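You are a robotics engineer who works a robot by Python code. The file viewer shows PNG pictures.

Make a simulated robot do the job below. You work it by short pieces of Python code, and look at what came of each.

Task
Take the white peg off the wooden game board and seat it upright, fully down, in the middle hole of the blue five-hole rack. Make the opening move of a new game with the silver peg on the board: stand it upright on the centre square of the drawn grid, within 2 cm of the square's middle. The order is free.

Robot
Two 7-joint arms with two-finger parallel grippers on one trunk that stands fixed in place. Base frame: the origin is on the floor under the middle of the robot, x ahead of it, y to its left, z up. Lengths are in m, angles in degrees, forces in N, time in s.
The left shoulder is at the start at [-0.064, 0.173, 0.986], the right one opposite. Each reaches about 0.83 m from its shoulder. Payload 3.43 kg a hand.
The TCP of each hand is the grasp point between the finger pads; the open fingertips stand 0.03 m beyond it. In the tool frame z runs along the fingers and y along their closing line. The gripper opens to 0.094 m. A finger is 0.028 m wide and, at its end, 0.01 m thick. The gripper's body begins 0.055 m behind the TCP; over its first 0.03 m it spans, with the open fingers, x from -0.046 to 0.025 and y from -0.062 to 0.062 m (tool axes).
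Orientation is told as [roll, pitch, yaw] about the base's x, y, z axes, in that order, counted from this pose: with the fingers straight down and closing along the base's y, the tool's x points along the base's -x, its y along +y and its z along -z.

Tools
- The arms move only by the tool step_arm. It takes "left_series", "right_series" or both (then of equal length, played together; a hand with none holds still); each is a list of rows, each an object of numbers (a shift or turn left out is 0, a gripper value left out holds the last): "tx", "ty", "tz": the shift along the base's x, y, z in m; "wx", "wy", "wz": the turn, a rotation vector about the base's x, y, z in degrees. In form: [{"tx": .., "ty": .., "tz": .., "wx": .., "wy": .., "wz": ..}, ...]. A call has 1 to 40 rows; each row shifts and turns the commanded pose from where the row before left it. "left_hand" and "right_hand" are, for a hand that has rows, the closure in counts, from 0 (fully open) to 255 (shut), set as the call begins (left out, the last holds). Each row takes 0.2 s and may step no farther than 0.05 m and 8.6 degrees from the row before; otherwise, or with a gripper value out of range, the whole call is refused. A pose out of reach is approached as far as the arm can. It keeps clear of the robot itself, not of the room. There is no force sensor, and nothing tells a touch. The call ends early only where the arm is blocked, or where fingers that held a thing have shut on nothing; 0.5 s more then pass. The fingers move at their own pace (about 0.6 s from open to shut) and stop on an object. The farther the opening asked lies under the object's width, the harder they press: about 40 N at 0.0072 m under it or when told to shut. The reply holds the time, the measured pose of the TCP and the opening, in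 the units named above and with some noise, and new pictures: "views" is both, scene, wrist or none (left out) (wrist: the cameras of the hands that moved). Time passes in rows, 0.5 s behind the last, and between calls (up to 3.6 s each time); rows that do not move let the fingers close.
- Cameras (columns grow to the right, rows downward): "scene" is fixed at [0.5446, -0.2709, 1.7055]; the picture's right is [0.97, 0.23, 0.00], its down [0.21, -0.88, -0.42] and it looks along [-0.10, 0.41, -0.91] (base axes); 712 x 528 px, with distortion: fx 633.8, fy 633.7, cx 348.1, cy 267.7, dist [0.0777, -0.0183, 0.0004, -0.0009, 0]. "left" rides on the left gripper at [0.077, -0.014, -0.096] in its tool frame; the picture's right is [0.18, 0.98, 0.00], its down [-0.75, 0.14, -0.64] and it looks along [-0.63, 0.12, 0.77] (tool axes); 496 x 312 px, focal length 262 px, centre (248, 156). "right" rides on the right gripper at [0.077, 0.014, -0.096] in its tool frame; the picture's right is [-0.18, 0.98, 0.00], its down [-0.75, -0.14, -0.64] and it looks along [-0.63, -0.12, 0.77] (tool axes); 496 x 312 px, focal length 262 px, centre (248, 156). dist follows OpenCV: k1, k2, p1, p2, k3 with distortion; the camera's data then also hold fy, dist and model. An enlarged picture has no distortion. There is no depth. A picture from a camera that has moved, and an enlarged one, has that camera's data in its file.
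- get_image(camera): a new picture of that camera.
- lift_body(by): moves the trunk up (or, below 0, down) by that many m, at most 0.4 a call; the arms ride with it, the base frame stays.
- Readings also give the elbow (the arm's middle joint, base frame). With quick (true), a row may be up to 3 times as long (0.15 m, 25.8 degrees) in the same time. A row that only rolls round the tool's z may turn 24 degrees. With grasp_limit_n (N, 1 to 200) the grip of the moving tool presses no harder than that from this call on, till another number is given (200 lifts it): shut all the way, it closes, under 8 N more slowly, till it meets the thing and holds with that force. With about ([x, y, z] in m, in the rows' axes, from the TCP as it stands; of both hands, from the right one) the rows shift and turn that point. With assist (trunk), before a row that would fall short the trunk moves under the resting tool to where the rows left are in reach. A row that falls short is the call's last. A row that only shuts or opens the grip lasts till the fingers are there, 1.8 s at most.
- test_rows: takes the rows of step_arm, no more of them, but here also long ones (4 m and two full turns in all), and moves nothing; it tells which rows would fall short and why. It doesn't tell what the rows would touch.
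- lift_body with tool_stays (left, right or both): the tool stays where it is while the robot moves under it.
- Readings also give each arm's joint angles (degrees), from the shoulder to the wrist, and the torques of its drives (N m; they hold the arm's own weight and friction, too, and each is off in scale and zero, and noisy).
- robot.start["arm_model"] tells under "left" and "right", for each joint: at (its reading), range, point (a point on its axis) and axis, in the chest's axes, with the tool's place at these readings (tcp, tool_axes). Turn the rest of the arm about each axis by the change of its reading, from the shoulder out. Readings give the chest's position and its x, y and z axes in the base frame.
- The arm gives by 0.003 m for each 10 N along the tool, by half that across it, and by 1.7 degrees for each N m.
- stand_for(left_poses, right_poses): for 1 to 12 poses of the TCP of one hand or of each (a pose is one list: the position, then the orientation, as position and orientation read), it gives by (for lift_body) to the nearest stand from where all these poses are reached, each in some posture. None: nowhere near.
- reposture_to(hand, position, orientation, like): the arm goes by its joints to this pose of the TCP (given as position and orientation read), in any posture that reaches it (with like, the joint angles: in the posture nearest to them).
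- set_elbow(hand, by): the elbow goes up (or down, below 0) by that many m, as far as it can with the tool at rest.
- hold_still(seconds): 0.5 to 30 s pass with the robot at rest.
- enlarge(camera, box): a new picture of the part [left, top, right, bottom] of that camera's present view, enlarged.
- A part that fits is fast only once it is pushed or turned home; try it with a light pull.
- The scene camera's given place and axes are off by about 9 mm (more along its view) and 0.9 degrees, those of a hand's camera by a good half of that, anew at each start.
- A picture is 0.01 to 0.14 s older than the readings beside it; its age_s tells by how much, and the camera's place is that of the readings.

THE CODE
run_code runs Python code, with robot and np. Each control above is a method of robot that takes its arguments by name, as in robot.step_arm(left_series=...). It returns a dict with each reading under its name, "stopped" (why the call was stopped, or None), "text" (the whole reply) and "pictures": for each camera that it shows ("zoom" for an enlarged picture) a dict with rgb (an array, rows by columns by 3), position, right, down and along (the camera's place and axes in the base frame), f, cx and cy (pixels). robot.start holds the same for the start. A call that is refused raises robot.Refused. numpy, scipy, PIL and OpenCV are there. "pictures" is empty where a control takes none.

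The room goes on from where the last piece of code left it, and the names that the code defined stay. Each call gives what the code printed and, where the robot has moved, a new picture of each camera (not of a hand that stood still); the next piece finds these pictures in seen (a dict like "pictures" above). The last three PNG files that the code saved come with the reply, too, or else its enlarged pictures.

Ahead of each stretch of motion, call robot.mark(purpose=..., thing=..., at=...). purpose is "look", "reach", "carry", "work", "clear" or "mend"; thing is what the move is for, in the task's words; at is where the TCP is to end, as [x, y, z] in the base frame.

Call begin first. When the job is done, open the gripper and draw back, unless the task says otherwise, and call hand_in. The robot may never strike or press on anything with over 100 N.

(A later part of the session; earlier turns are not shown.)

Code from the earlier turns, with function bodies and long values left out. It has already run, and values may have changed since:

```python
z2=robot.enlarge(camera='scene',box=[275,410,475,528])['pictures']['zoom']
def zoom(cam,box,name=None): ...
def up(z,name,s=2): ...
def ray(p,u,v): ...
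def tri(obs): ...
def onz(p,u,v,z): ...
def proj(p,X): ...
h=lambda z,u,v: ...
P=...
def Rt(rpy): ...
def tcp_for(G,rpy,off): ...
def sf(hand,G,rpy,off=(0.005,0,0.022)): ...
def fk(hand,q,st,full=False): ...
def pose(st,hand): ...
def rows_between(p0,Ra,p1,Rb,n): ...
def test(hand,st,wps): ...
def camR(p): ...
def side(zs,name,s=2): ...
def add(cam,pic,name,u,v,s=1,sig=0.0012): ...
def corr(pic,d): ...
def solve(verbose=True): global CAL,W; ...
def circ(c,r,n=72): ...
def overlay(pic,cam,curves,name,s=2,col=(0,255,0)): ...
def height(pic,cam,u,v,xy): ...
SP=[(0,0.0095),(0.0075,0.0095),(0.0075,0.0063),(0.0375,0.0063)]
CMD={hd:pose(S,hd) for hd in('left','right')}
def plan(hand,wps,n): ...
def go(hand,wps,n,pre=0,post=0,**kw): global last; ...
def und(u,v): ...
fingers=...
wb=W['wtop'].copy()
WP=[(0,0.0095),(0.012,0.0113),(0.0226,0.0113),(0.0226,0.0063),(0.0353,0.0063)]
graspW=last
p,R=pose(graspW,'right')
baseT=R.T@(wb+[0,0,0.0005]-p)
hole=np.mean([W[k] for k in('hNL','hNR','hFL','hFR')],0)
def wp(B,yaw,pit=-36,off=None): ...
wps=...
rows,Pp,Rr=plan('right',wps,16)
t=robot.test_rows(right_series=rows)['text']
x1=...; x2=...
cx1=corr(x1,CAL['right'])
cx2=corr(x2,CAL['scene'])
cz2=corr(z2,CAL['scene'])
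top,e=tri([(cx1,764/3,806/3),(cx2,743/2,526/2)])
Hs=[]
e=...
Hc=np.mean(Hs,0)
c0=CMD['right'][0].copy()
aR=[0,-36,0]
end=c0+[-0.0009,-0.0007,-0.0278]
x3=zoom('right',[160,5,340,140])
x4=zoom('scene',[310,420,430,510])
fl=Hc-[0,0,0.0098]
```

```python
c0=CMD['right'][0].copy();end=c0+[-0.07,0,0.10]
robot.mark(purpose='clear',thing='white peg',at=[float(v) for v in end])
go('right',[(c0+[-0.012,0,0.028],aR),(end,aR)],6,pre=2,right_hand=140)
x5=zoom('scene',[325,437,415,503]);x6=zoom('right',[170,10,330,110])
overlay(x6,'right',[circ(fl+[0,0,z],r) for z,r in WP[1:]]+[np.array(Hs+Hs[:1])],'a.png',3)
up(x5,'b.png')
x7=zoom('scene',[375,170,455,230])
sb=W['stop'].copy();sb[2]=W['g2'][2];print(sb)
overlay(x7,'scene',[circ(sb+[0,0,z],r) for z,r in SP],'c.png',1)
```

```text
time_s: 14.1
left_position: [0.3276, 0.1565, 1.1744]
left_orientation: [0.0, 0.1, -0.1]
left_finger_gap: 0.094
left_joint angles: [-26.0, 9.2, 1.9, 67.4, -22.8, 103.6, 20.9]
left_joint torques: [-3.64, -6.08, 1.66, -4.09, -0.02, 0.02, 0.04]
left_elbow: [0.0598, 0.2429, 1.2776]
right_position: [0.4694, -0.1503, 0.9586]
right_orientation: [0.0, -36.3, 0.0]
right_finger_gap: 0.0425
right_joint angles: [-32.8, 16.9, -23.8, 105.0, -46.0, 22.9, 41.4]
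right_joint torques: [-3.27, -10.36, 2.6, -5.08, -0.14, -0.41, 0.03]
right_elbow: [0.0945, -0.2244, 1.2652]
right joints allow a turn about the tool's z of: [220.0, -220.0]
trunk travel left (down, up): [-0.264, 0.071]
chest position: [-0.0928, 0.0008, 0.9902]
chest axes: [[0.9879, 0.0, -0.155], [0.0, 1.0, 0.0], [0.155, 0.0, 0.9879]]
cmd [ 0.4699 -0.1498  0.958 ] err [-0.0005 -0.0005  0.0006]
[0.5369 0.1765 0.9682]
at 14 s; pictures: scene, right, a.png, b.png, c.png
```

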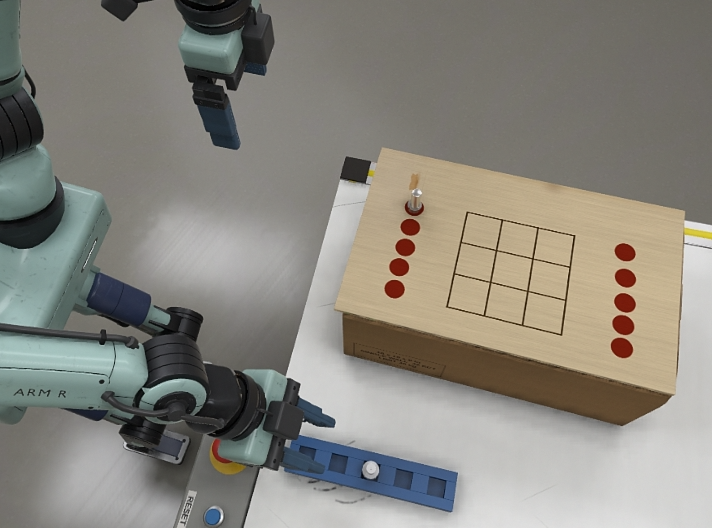

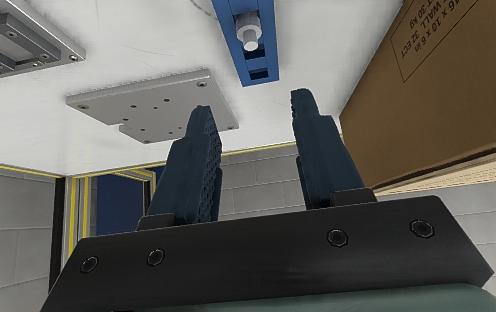

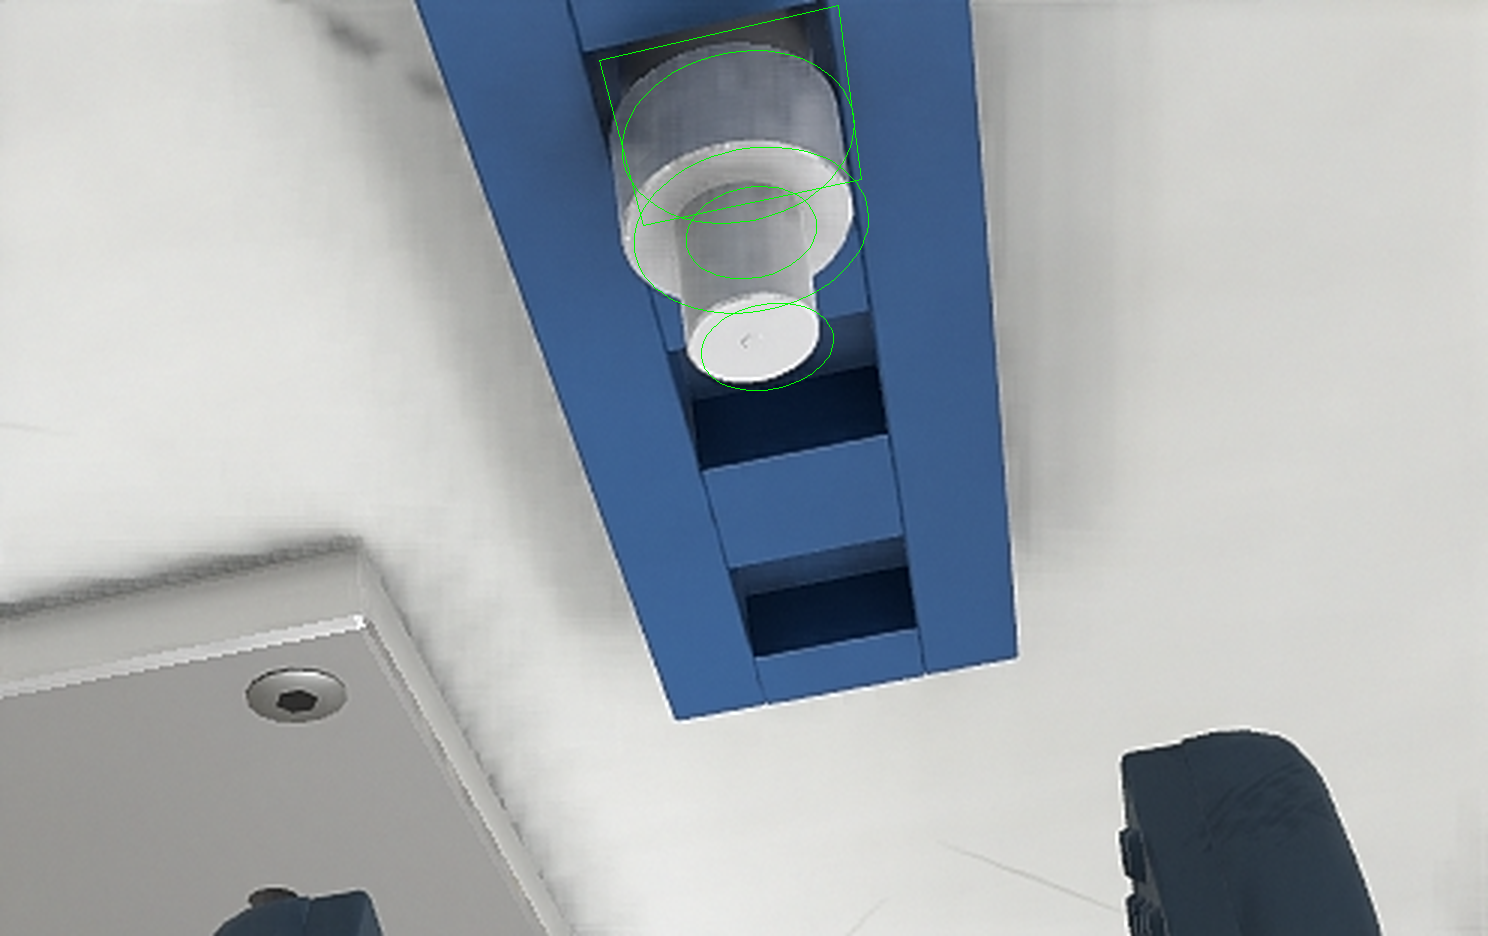

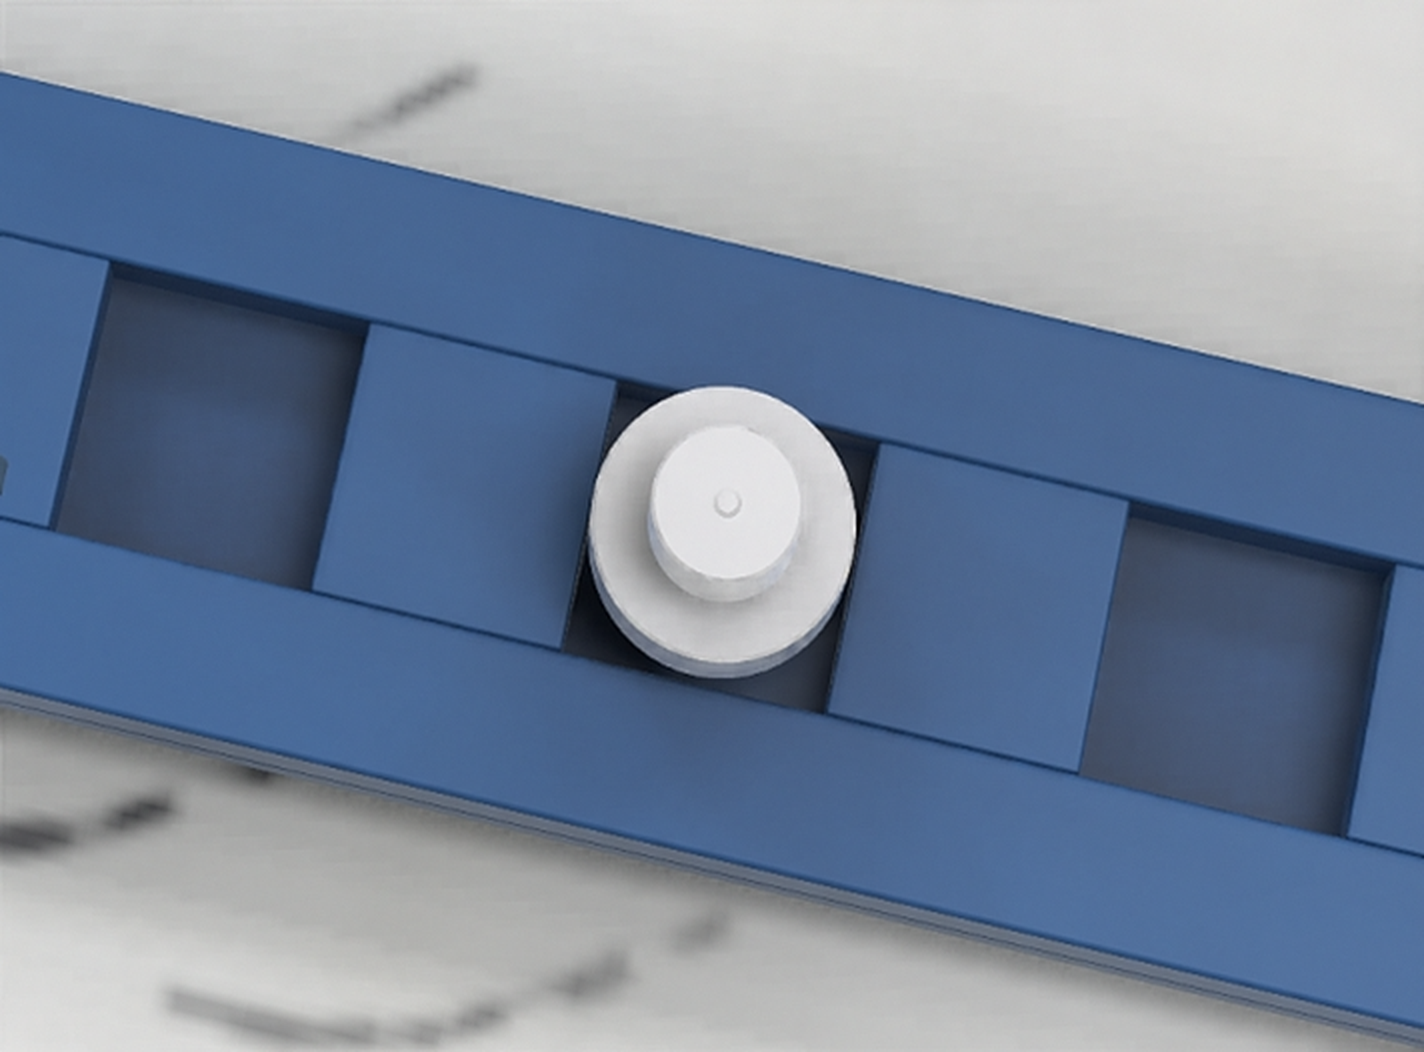

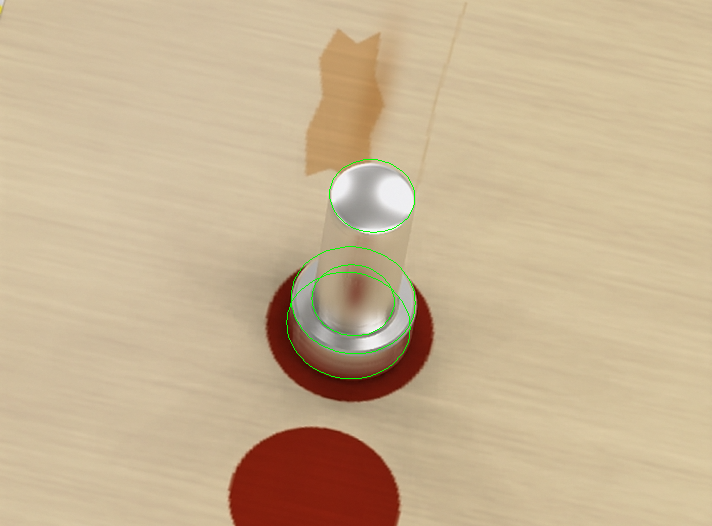

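```python
ctr=np.mean([W[k] for k in('c0','c1','c2','c3')],0);print(ctr)
aS=[0,-44,-4];offS=(0.011,0,0.030);hS=np.array([0,0,0.017])
gS=tcp_for(sb+hS,aS,offS);zS=Rt(aS)[:,2];preS=gS-zS*0.045
print(test('left',last,[(preS,aS),(gS,aS),(gS+[0.005,0,0.018],aS),(tcp_for(ctr+hS+[-0.004,0,0.014],aS,offS),aS),(tcp_for(ctr+hS,aS,offS),aS)]))
wps=[(preS+[-0.05,0,0.04],[0,-37,-3]),(preS,aS)]
rows,Pp,Rr=plan('left',wps,10);print(np.linalg.norm(np.diff(Pp,axis=0),axis=1),[round(r['wy'],1) for r in rows])
t=robot.test_rows(left_series=rows)['text'];print(t)
if 'every row' in t:
    robot.mark(purpose='reach',thing='silver peg',at=[float(v) for v in gS])
    go('left',wps,10,left_hand=135)
    s1=zoom('left',[170,30,350,143]);s2=zoom('scene',[365,160,465,235])
    overlay(s1,'left',[circ(sb+[0,0,z],r) for z,r in SP]+fingers(last,'left')+[np.array([W[k] for k in('g1','g0','g4')])],'a.png',3)
    overlay(s2,'scene',[circ(sb+[0,0,z],r) for z,r in SP]+fingers(last,'left'),'b.png',2)
```

```text
[0.6762 0.1111 0.9681]
every row is in reach
[0.0165 0.0239 0.0282 0.0296 0.0284 0.0254 0.0216 0.0173 0.0125 0.0076] [-4.9, -7.0, -7.9, -7.6, -6.3, -4.1, -3.0, -2.1, -1.0, -0.2]
every row is in reach
time_s: 16.6
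left_position: [0.493, 0.1802, 1.0461]
left_orientation: [-0.1, -43.9, -3.6]
left_finger_gap: 0.0445
left_joint angles: [-16.7, 10.0, -5.8, 97.0, -41.3, 27.3, 27.0]
left_joint torques: [-3.77, -6.99, 1.64, -5.05, -0.25, -0.64, 0.11]
left_elbow: [0.0708, 0.2597, 1.271]
right_position: [0.4694, -0.1502, 0.9586]
right_orientation: [-0.1, -36.3, 0.0]
right_finger_gap: 0.0425
right_joint angles: [-32.8, 17.0, -23.7, 104.9, -46.0, 22.9, 41.4]
right_joint torques: [-3.56, -10.68, 2.21, -5.12, -0.22, -0.52, 0.04]
right_elbow: [0.0945, -0.2244, 1.2652]
left joints allow a turn about the tool's z of: [210.0, -230.0]
trunk travel left (down, up): [-0.264, 0.071]
chest position: [-0.0929, 0.0008, 0.9902]
chest axes: [[0.9879, 0.0, -0.1548], [0.0, 1.0, 0.0], [0.1548, 0.0, 0.9879]]
cmd [0.4928 0.1796 1.0468] err [ 0.0002  0.0006 -0.0007]
at 17 s; pictures: scene, left, a.png, b.png
```

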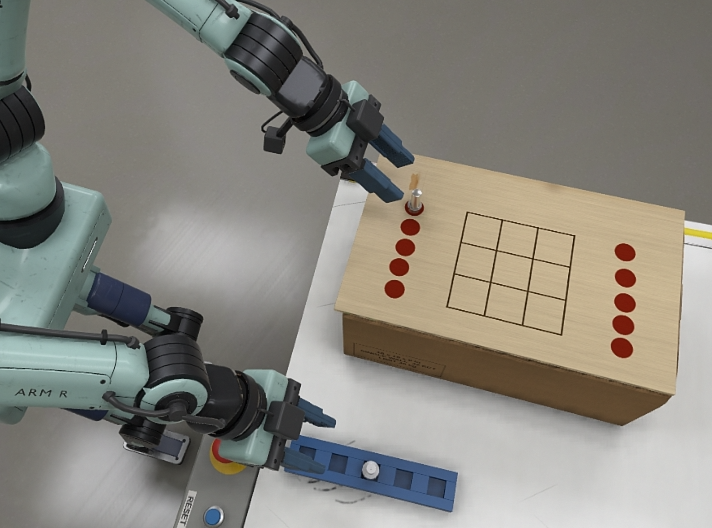

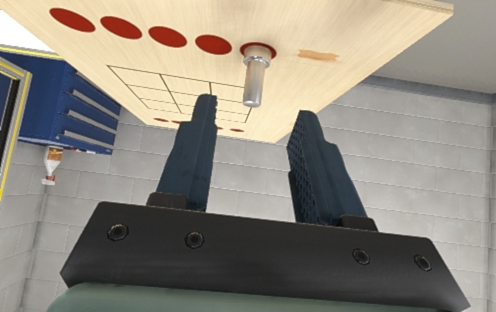

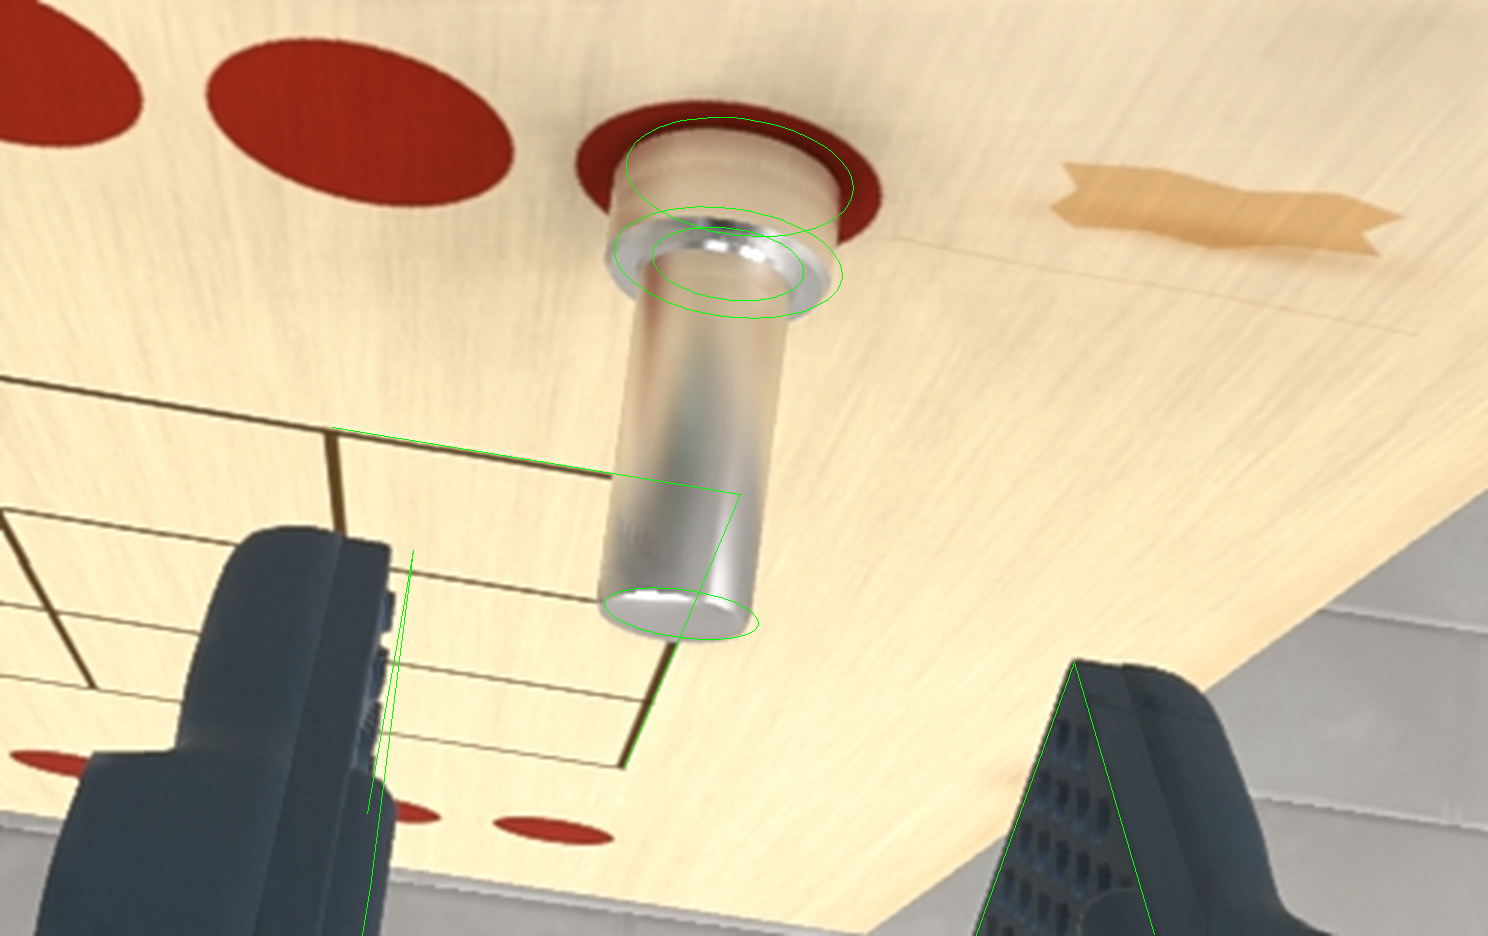

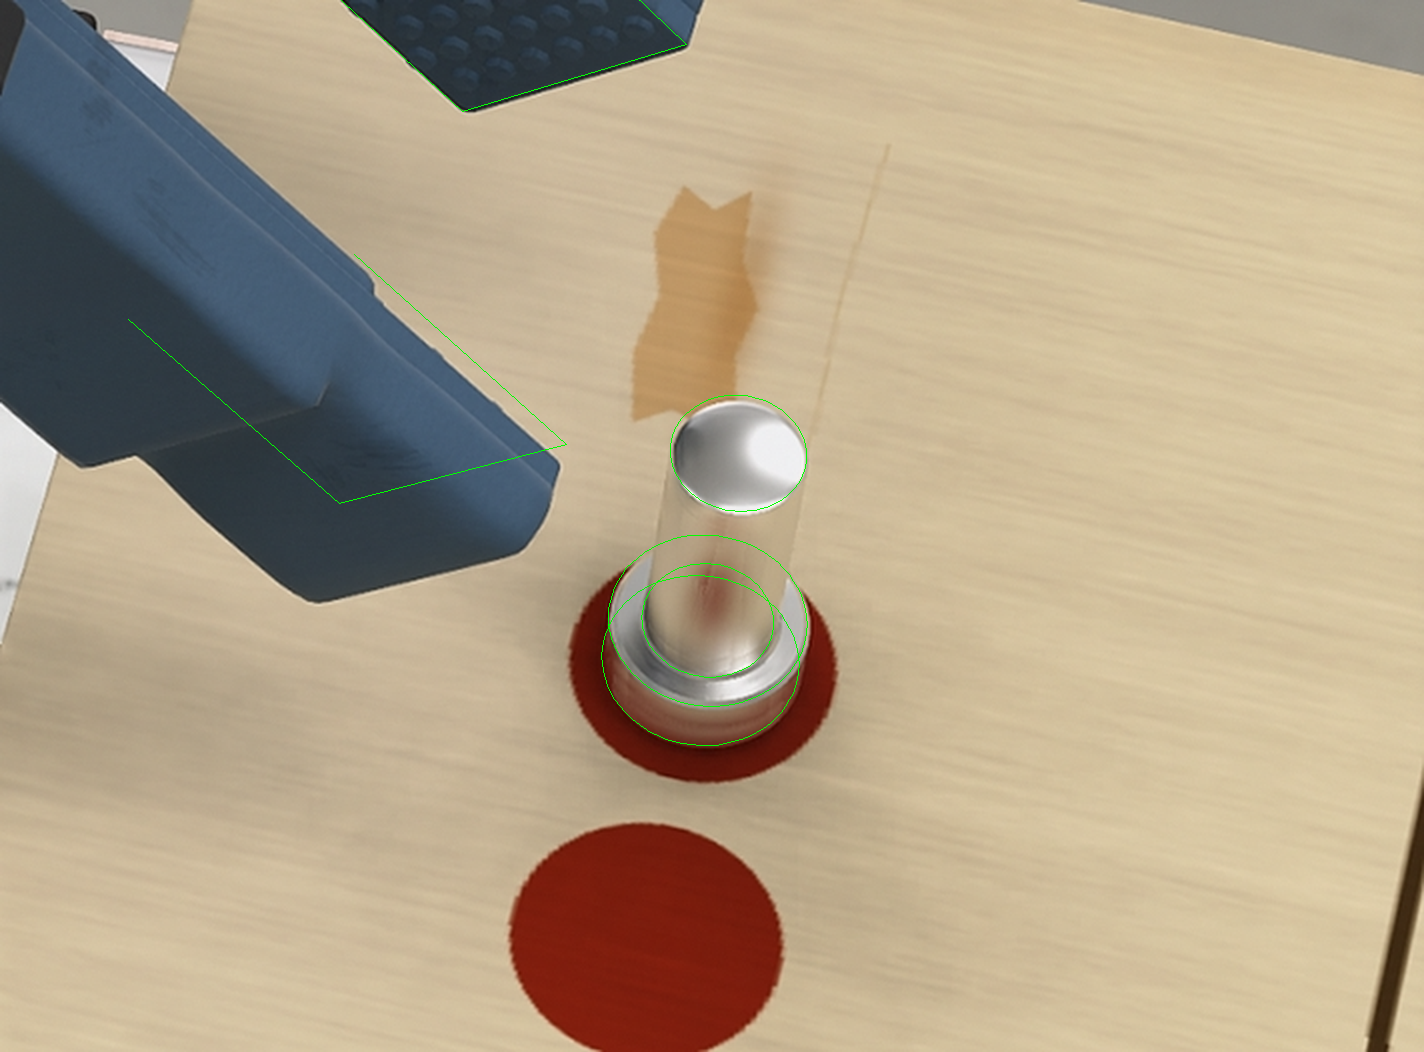

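```python
robot.mark(purpose='reach',thing='silver peg',at=[float(v) for v in gS])
go('left',[(gS,aS)],4)
go('left',[(gS,aS)],1,left_hand=255,grasp_limit_n=20)
graspS=last
s3=zoom('left',[170,50,350,163]);s4=zoom('scene',[365,160,465,235])
overlay(s3,'left',[circ(sb+[0,0,z],r) for z,r in SP]+fingers(last,'left'),'a.png',3)
overlay(s4,'scene',[circ(sb+[0,0,z],r) for z,r in SP]+fingers(last,'left'),'b.png',2)
```

```text
time_s: 17.8
left_position: [0.5254, 0.1771, 1.0142]
left_orientation: [-0.1, -43.9, -3.6]
left_finger_gap: 0.0445
left_joint angles: [-14.9, 16.9, -6.4, 92.7, -41.0, 23.9, 26.7]
left_joint torques: [-4.58, -8.63, 1.56, -4.82, -0.23, -0.62, 0.07]
left_elbow: [0.1021, 0.249, 1.257]
right_position: [0.4695, -0.1503, 0.9586]
right_orientation: [-0.1, -36.3, 0.0]
right_finger_gap: 0.0425
right_joint angles: [-32.8, 17.0, -23.7, 104.9, -46.0, 22.9, 41.4]
right_joint torques: [-3.48, -10.61, 2.35, -5.02, -0.22, -0.56, 0.02]
right_elbow: [0.0945, -0.2244, 1.2652]
left joints allow a turn about the tool's z of: [210.0, -230.0]
trunk travel left (down, up): [-0.264, 0.071]
chest position: [-0.0928, 0.0008, 0.9902]
chest axes: [[0.9879, 0.0, -0.155], [0.0, 1.0, 0.0], [0.155, 0.0, 0.9879]]
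cmd [0.524  0.1774 1.0145] err [ 0.0014 -0.0003 -0.0003]
time_s: 19.9
left_position: [0.5252, 0.1773, 1.0143]
left_orientation: [-0.1, -44.0, -3.9]
left_finger_gap: 0.0115
left_joint angles: [-14.6, 16.8, -6.1, 92.7, -40.6, 23.7, 26.0]
left_joint torques: [-4.85, -8.41, 1.54, -4.96, -0.25, -0.52, 0.13]
left_elbow: [0.1021, 0.249, 1.257]
right_position: [0.4694, -0.1502, 0.9586]
right_orientation: [-0.1, -36.3, 0.0]
right_finger_gap: 0.0425
right_joint angles: [-32.8, 17.0, -23.7, 104.9, -46.0, 22.9, 41.4]
right_joint torques: [-3.59, -10.88, 2.26, -5.0, -0.22, -0.55, 0.06]
right_elbow: [0.0945, -0.2244, 1.2652]
left joints allow a turn about the tool's z of: [210.0, -230.0]
trunk travel left (down, up): [-0.264, 0.071]
chest position: [-0.0929, 0.0008, 0.9902]
chest axes: [[0.9879, 0.0, -0.1548], [0.0, 1.0, 0.0], [0.1548, 0.0, 0.9879]]
cmd [0.524  0.1774 1.0145] err [ 0.0012 -0.0001 -0.0002]
at 20 s; pictures: scene, left, a.png, b.png
```

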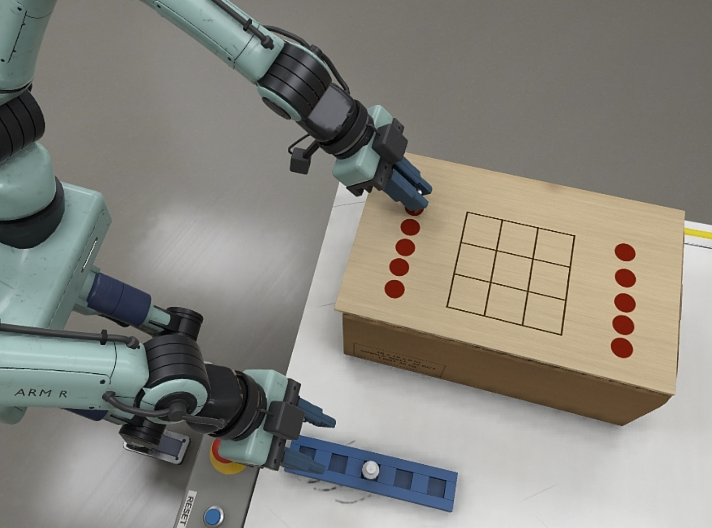

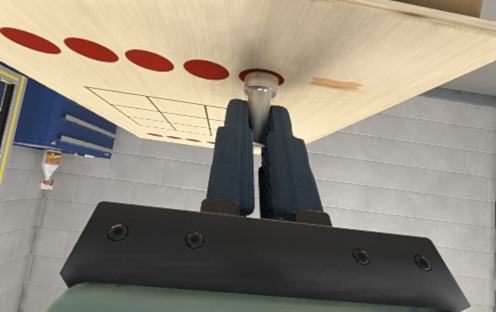

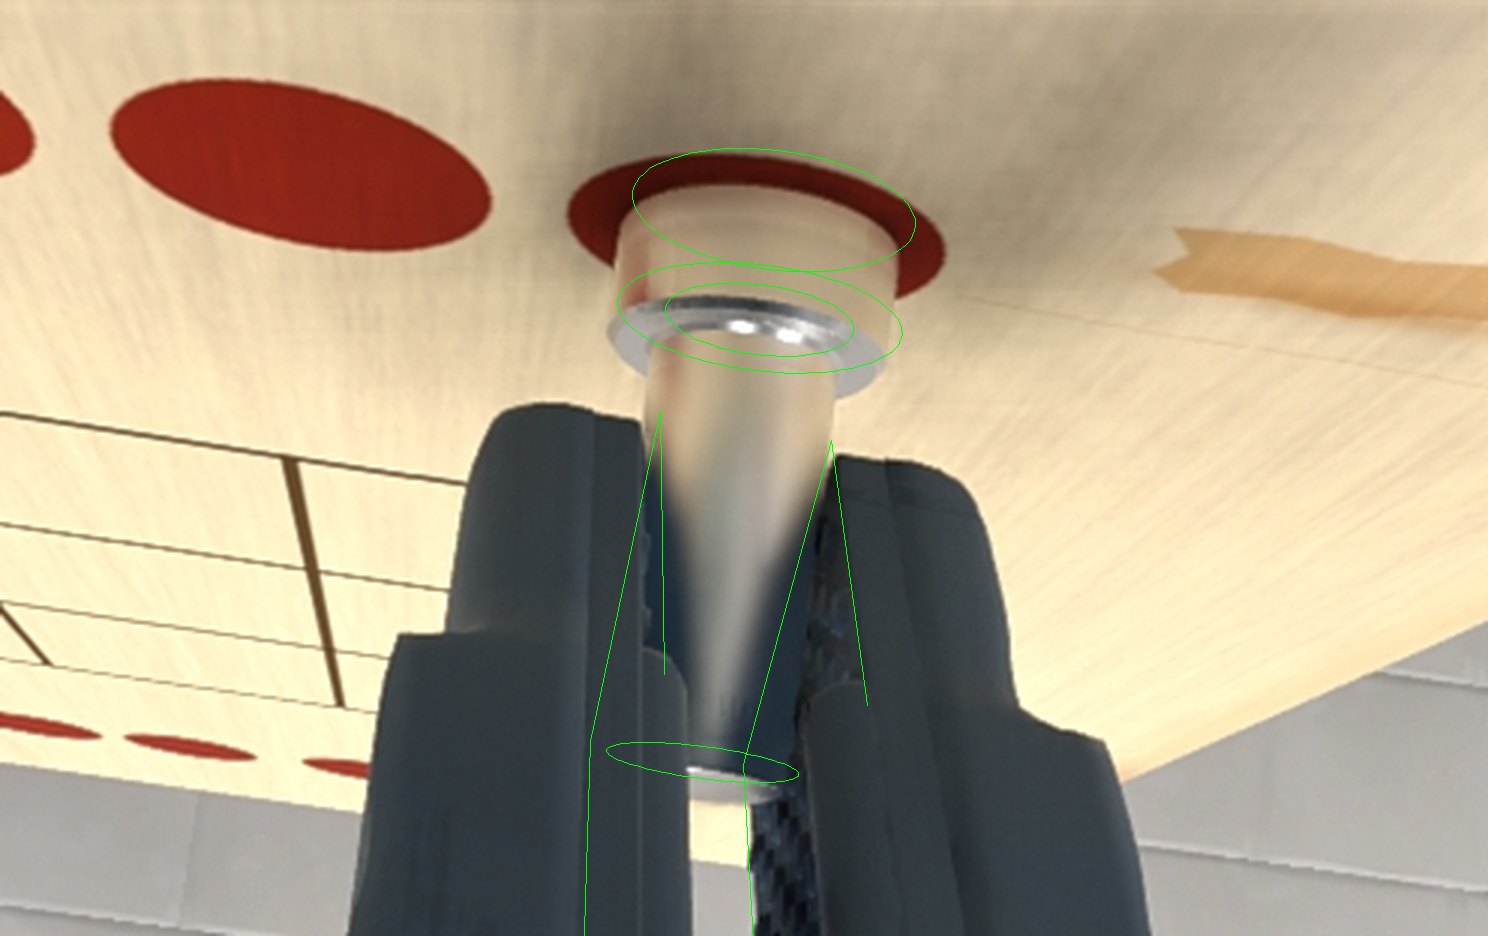

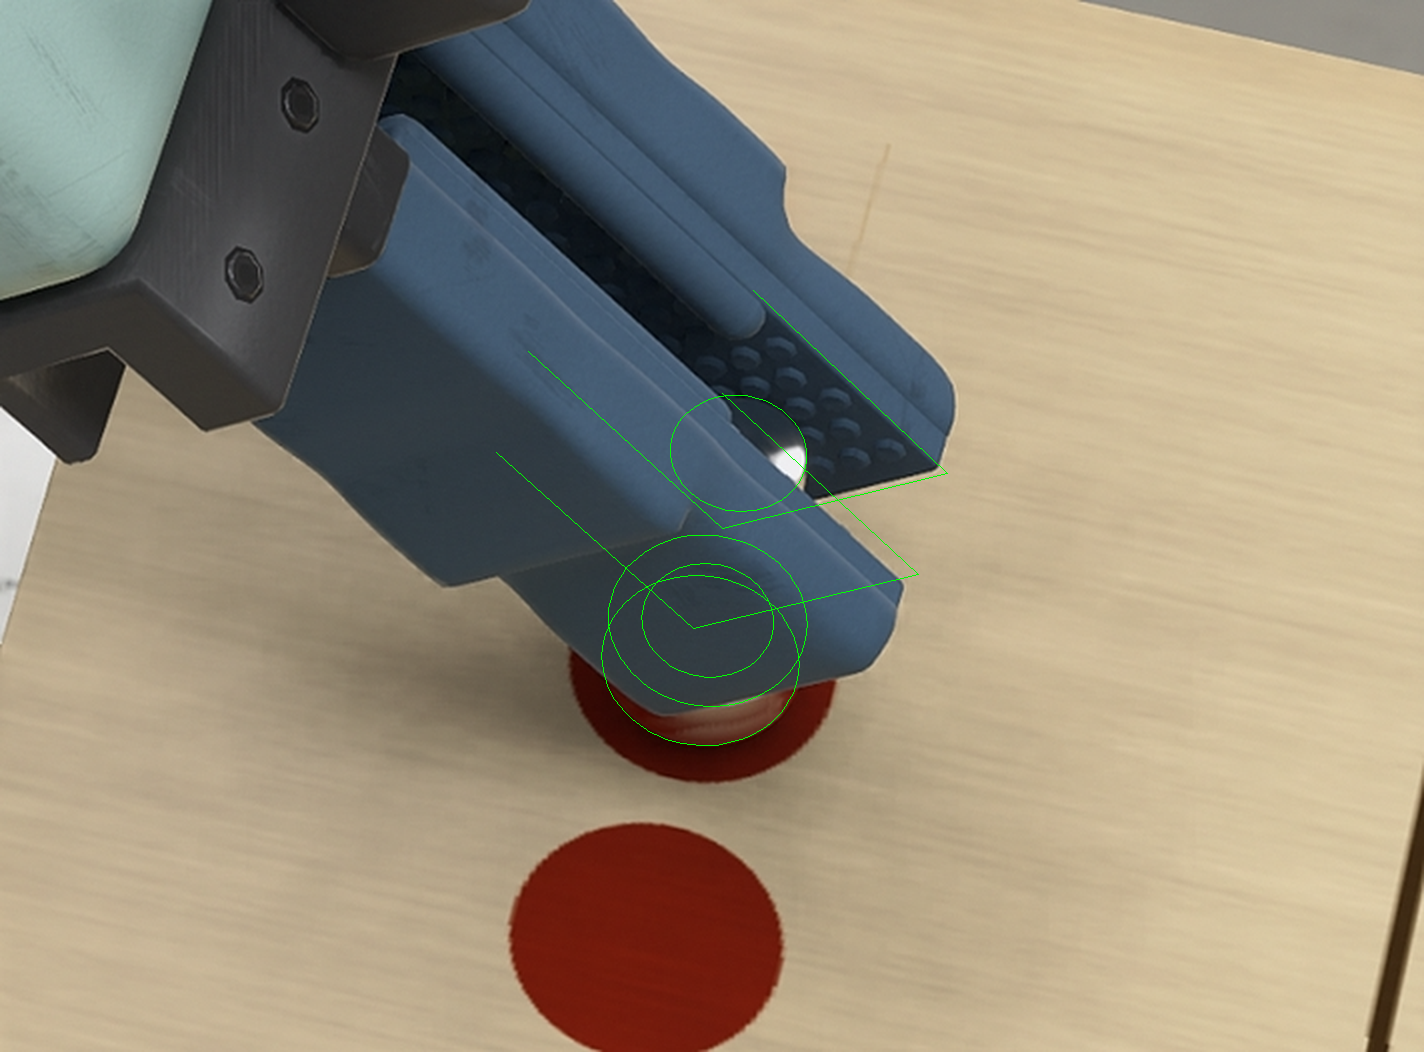

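```python
end=gS+(ctr-sb)*[1,1,0]+[0.0005,0,-0.0006]
wps=[(gS+[0.004,-0.002,0.014],aS),((gS+end)/2+[0,0,0.028],aS),(end+[-0.003,0.001,0.011],aS),(end,aS)]
rows,Pp,Rr=plan('left',wps,13);print(Pp)
t=robot.test_rows(left_series=rows)['text'];print(t)
if 'every row' in t:
    robot.mark(purpose='carry',thing='silver peg',at=[float(v) for v in end])
    go('left',wps,13,post=1)
    s5=zoom('left',[170,50,350,163]);s6=zoom('scene',[462,230,562,305])
    up(s5,'a.png',3)
    overlay(s6,'scene',[circ(ctr+[0,0,z],r) for z,r in SP],'b.png',2)
```

```text
[[0.524  0.1774 1.0145]
 [0.5243 0.1772 1.0187]
 [0.5258 0.1765 1.0244]
 [0.5289 0.1749 1.0295]
 [0.5397 0.1699 1.0342]
 [0.5591 0.1609 1.0387]
 [0.5821 0.1502 1.0417]
 [0.6027 0.1405 1.0418]
 [0.6257 0.1295 1.0383]
 [0.6461 0.1197 1.0328]
 [0.6585 0.114  1.0272]
 [0.662  0.1126 1.0222]
 [0.6634 0.1121 1.0175]
 [0.6638 0.112  1.0139]]
every row is in reach
time_s: 22.9
left_position: [0.6654, 0.1115, 1.0155]
left_orientation: [0.0, -44.1, -4.0]
left_finger_gap: 0.0118
left_joint angles: [-13.6, 51.3, 1.9, 34.7, -31.1, 46.4, 11.6]
left_joint torques: [-6.6, -12.72, 0.86, -4.84, -0.09, -0.72, 0.0]
left_elbow: [0.2255, 0.1715, 1.1311]
right_position: [0.4694, -0.1503, 0.9586]
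right_orientation: [-0.1, -36.3, 0.0]
right_finger_gap: 0.0425
right_joint angles: [-32.8, 17.0, -23.7, 104.9, -46.0, 22.9, 41.4]
right_joint torques: [-3.55, -10.74, 1.94, -5.0, -0.27, -0.53, 0.07]
right_elbow: [0.0945, -0.2244, 1.2652]
left joints allow a turn about the tool's z of: [190.0, -170.0]
trunk travel left (down, up): [-0.264, 0.071]
chest position: [-0.0929, 0.0008, 0.9902]
chest axes: [[0.9879, 0.0, -0.1548], [0.0, 1.0, 0.0], [0.1548, 0.0, 0.9879]]
cmd [0.6638 0.112  1.0139] err [ 0.0016 -0.0005  0.0016]
at 23 s; pictures: scene, left, a.png, b.png
```

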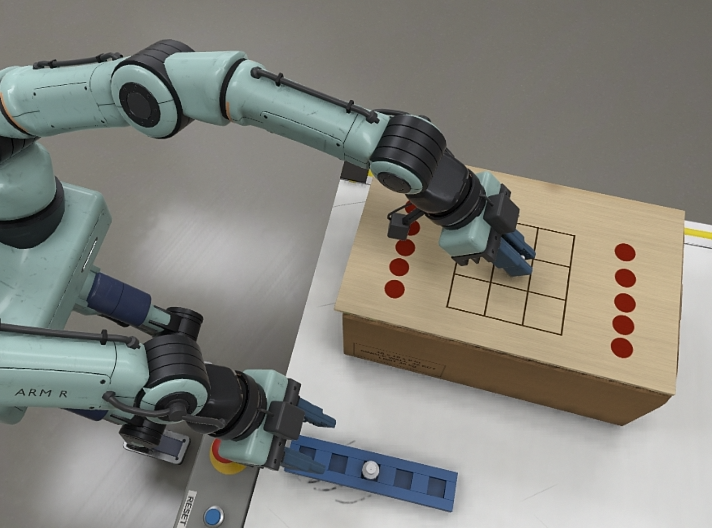

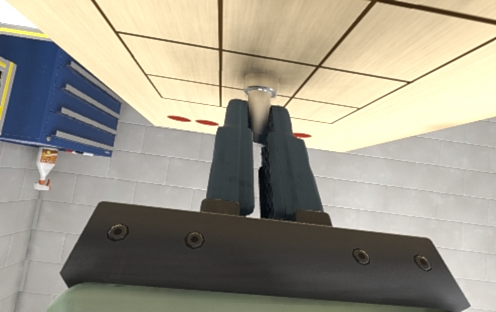

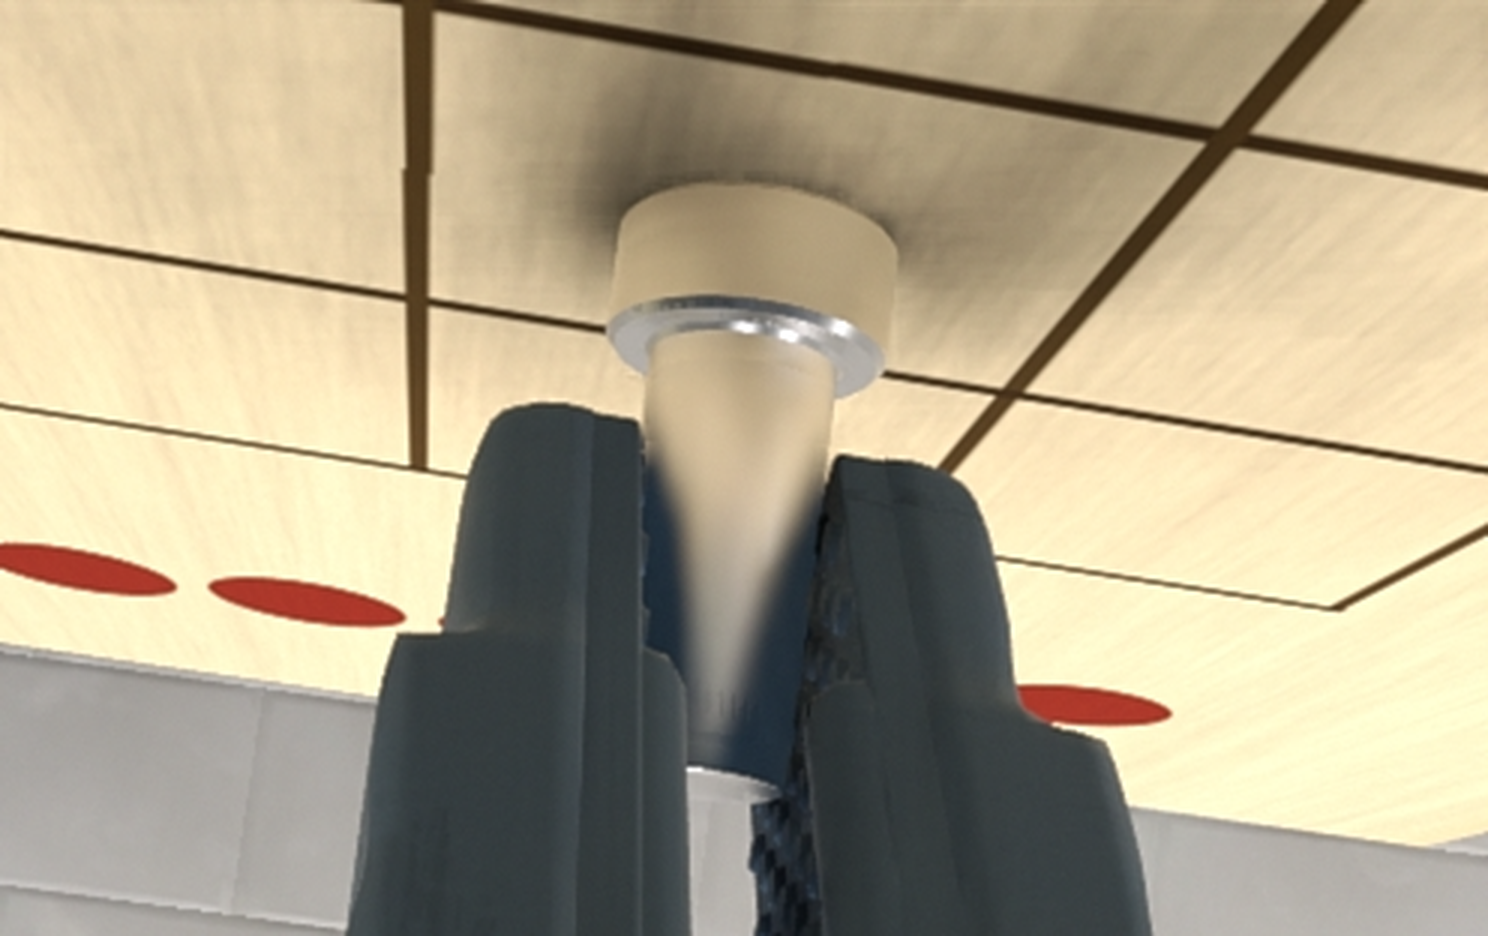

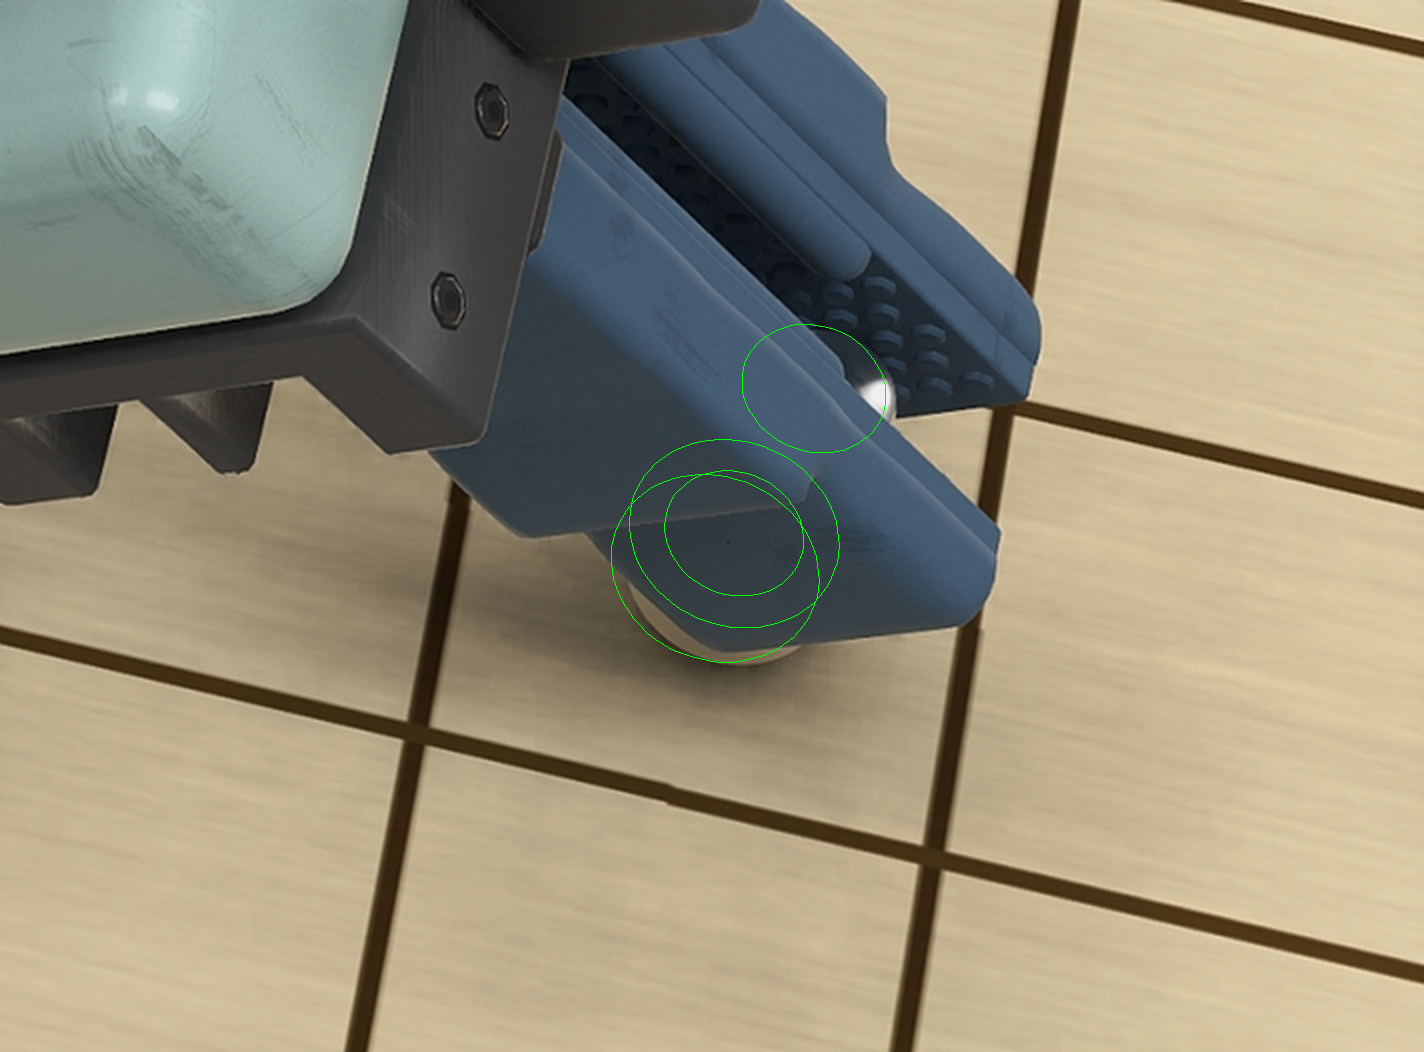

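```python
end=CMD['left'][0]+[0,0,-0.0013]
robot.mark(purpose='carry',thing='silver peg',at=[float(v) for v in end])
go('left',[(end,aS)],1)
back=end+[-0.13,0.009,0.085]
wps=[(end+[-0.028,0.002,0.024],aS),(back,aS)]
rows,Pp,Rr=plan('left',wps,7)
t=robot.test_rows(left_series=rows)['text'];print(t)
if 'every row' in t:
    robot.mark(purpose='clear',thing='silver peg',at=[float(v) for v in back])
    go('left',wps,7,pre=3,left_hand=120)
    s7=zoom('scene',[462,222,562,297]);s8=zoom('scene',[275,410,475,528]);s9=zoom('left',[170,20,350,133])
    overlay(s7,'scene',[circ(ctr+[0,0,z],r) for z,r in SP]+[circ(ctr,0.02)],'a.png',2);up(s8,'b.png',1);up(s9,'c.png',2)
```

```text
time_s: 23.4
left_position: [0.6651, 0.1117, 1.0151]
left_orientation: [0.0, -44.4, -4.0]
left_finger_gap: 0.0118
left_joint angles: [-13.5, 51.2, 1.8, 35.1, -31.1, 46.0, 11.7]
left_joint torques: [-6.2, -11.43, 0.68, -4.02, 0.01, -0.28, 0.03]
left_elbow: [0.2255, 0.1715, 1.1311]
right_position: [0.4691, -0.1502, 0.9588]
right_orientation: [0.0, -36.3, 0.0]
right_finger_gap: 0.0425
right_joint angles: [-32.8, 17.0, -23.7, 104.9, -46.0, 22.9, 41.4]
right_joint torques: [-3.53, -10.61, 2.11, -4.95, -0.25, -0.56, 0.07]
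right_elbow: [0.0945, -0.2244, 1.2652]
left joints allow a turn about the tool's z of: [190.0, -170.0]
trunk travel left (down, up): [-0.264, 0.071]
chest position: [-0.0932, 0.0008, 0.9902]
chest axes: [[0.988, 0.0, -0.1545], [0.0, 1.0, 0.0], [0.1545, 0.0, 0.988]]
cmd [0.6638 0.112  1.0126] err [ 0.0013 -0.0003  0.0025]
every row is in reach
time_s: 26.2
left_position: [0.5329, 0.1212, 1.097]
left_orientation: [0.0, -44.3, -4.0]
left_finger_gap: 0.0496
left_joint angles: [-23.8, 18.8, -4.7, 78.7, -38.9, 39.7, 26.5]
left_joint torques: [-4.91, -8.78, 1.98, -5.18, -0.13, -0.52, -0.06]
left_elbow: [0.1067, 0.2255, 1.2567]
right_position: [0.4694, -0.1502, 0.9586]
right_orientation: [0.0, -36.3, 0.0]
right_finger_gap: 0.0425
right_joint angles: [-32.8, 17.0, -23.7, 104.9, -46.0, 22.9, 41.4]
right_joint torques: [-3.7, -10.95, 2.05, -5.02, -0.28, -0.51, 0.08]
right_elbow: [0.0945, -0.2244, 1.2652]
left joints allow a turn about the tool's z of: [210.0, -210.0]
trunk travel left (down, up): [-0.264, 0.071]
chest position: [-0.0929, 0.0008, 0.9902]
chest axes: [[0.9879, 0.0, -0.1549], [0.0, 1.0, 0.0], [0.1549, 0.0, 0.9879]]
cmd [0.5338 0.121  1.0976] err [-0.0009  0.0002 -0.0006]
at 26 s; pictures: scene, left, a.png, b.png, c.png
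```

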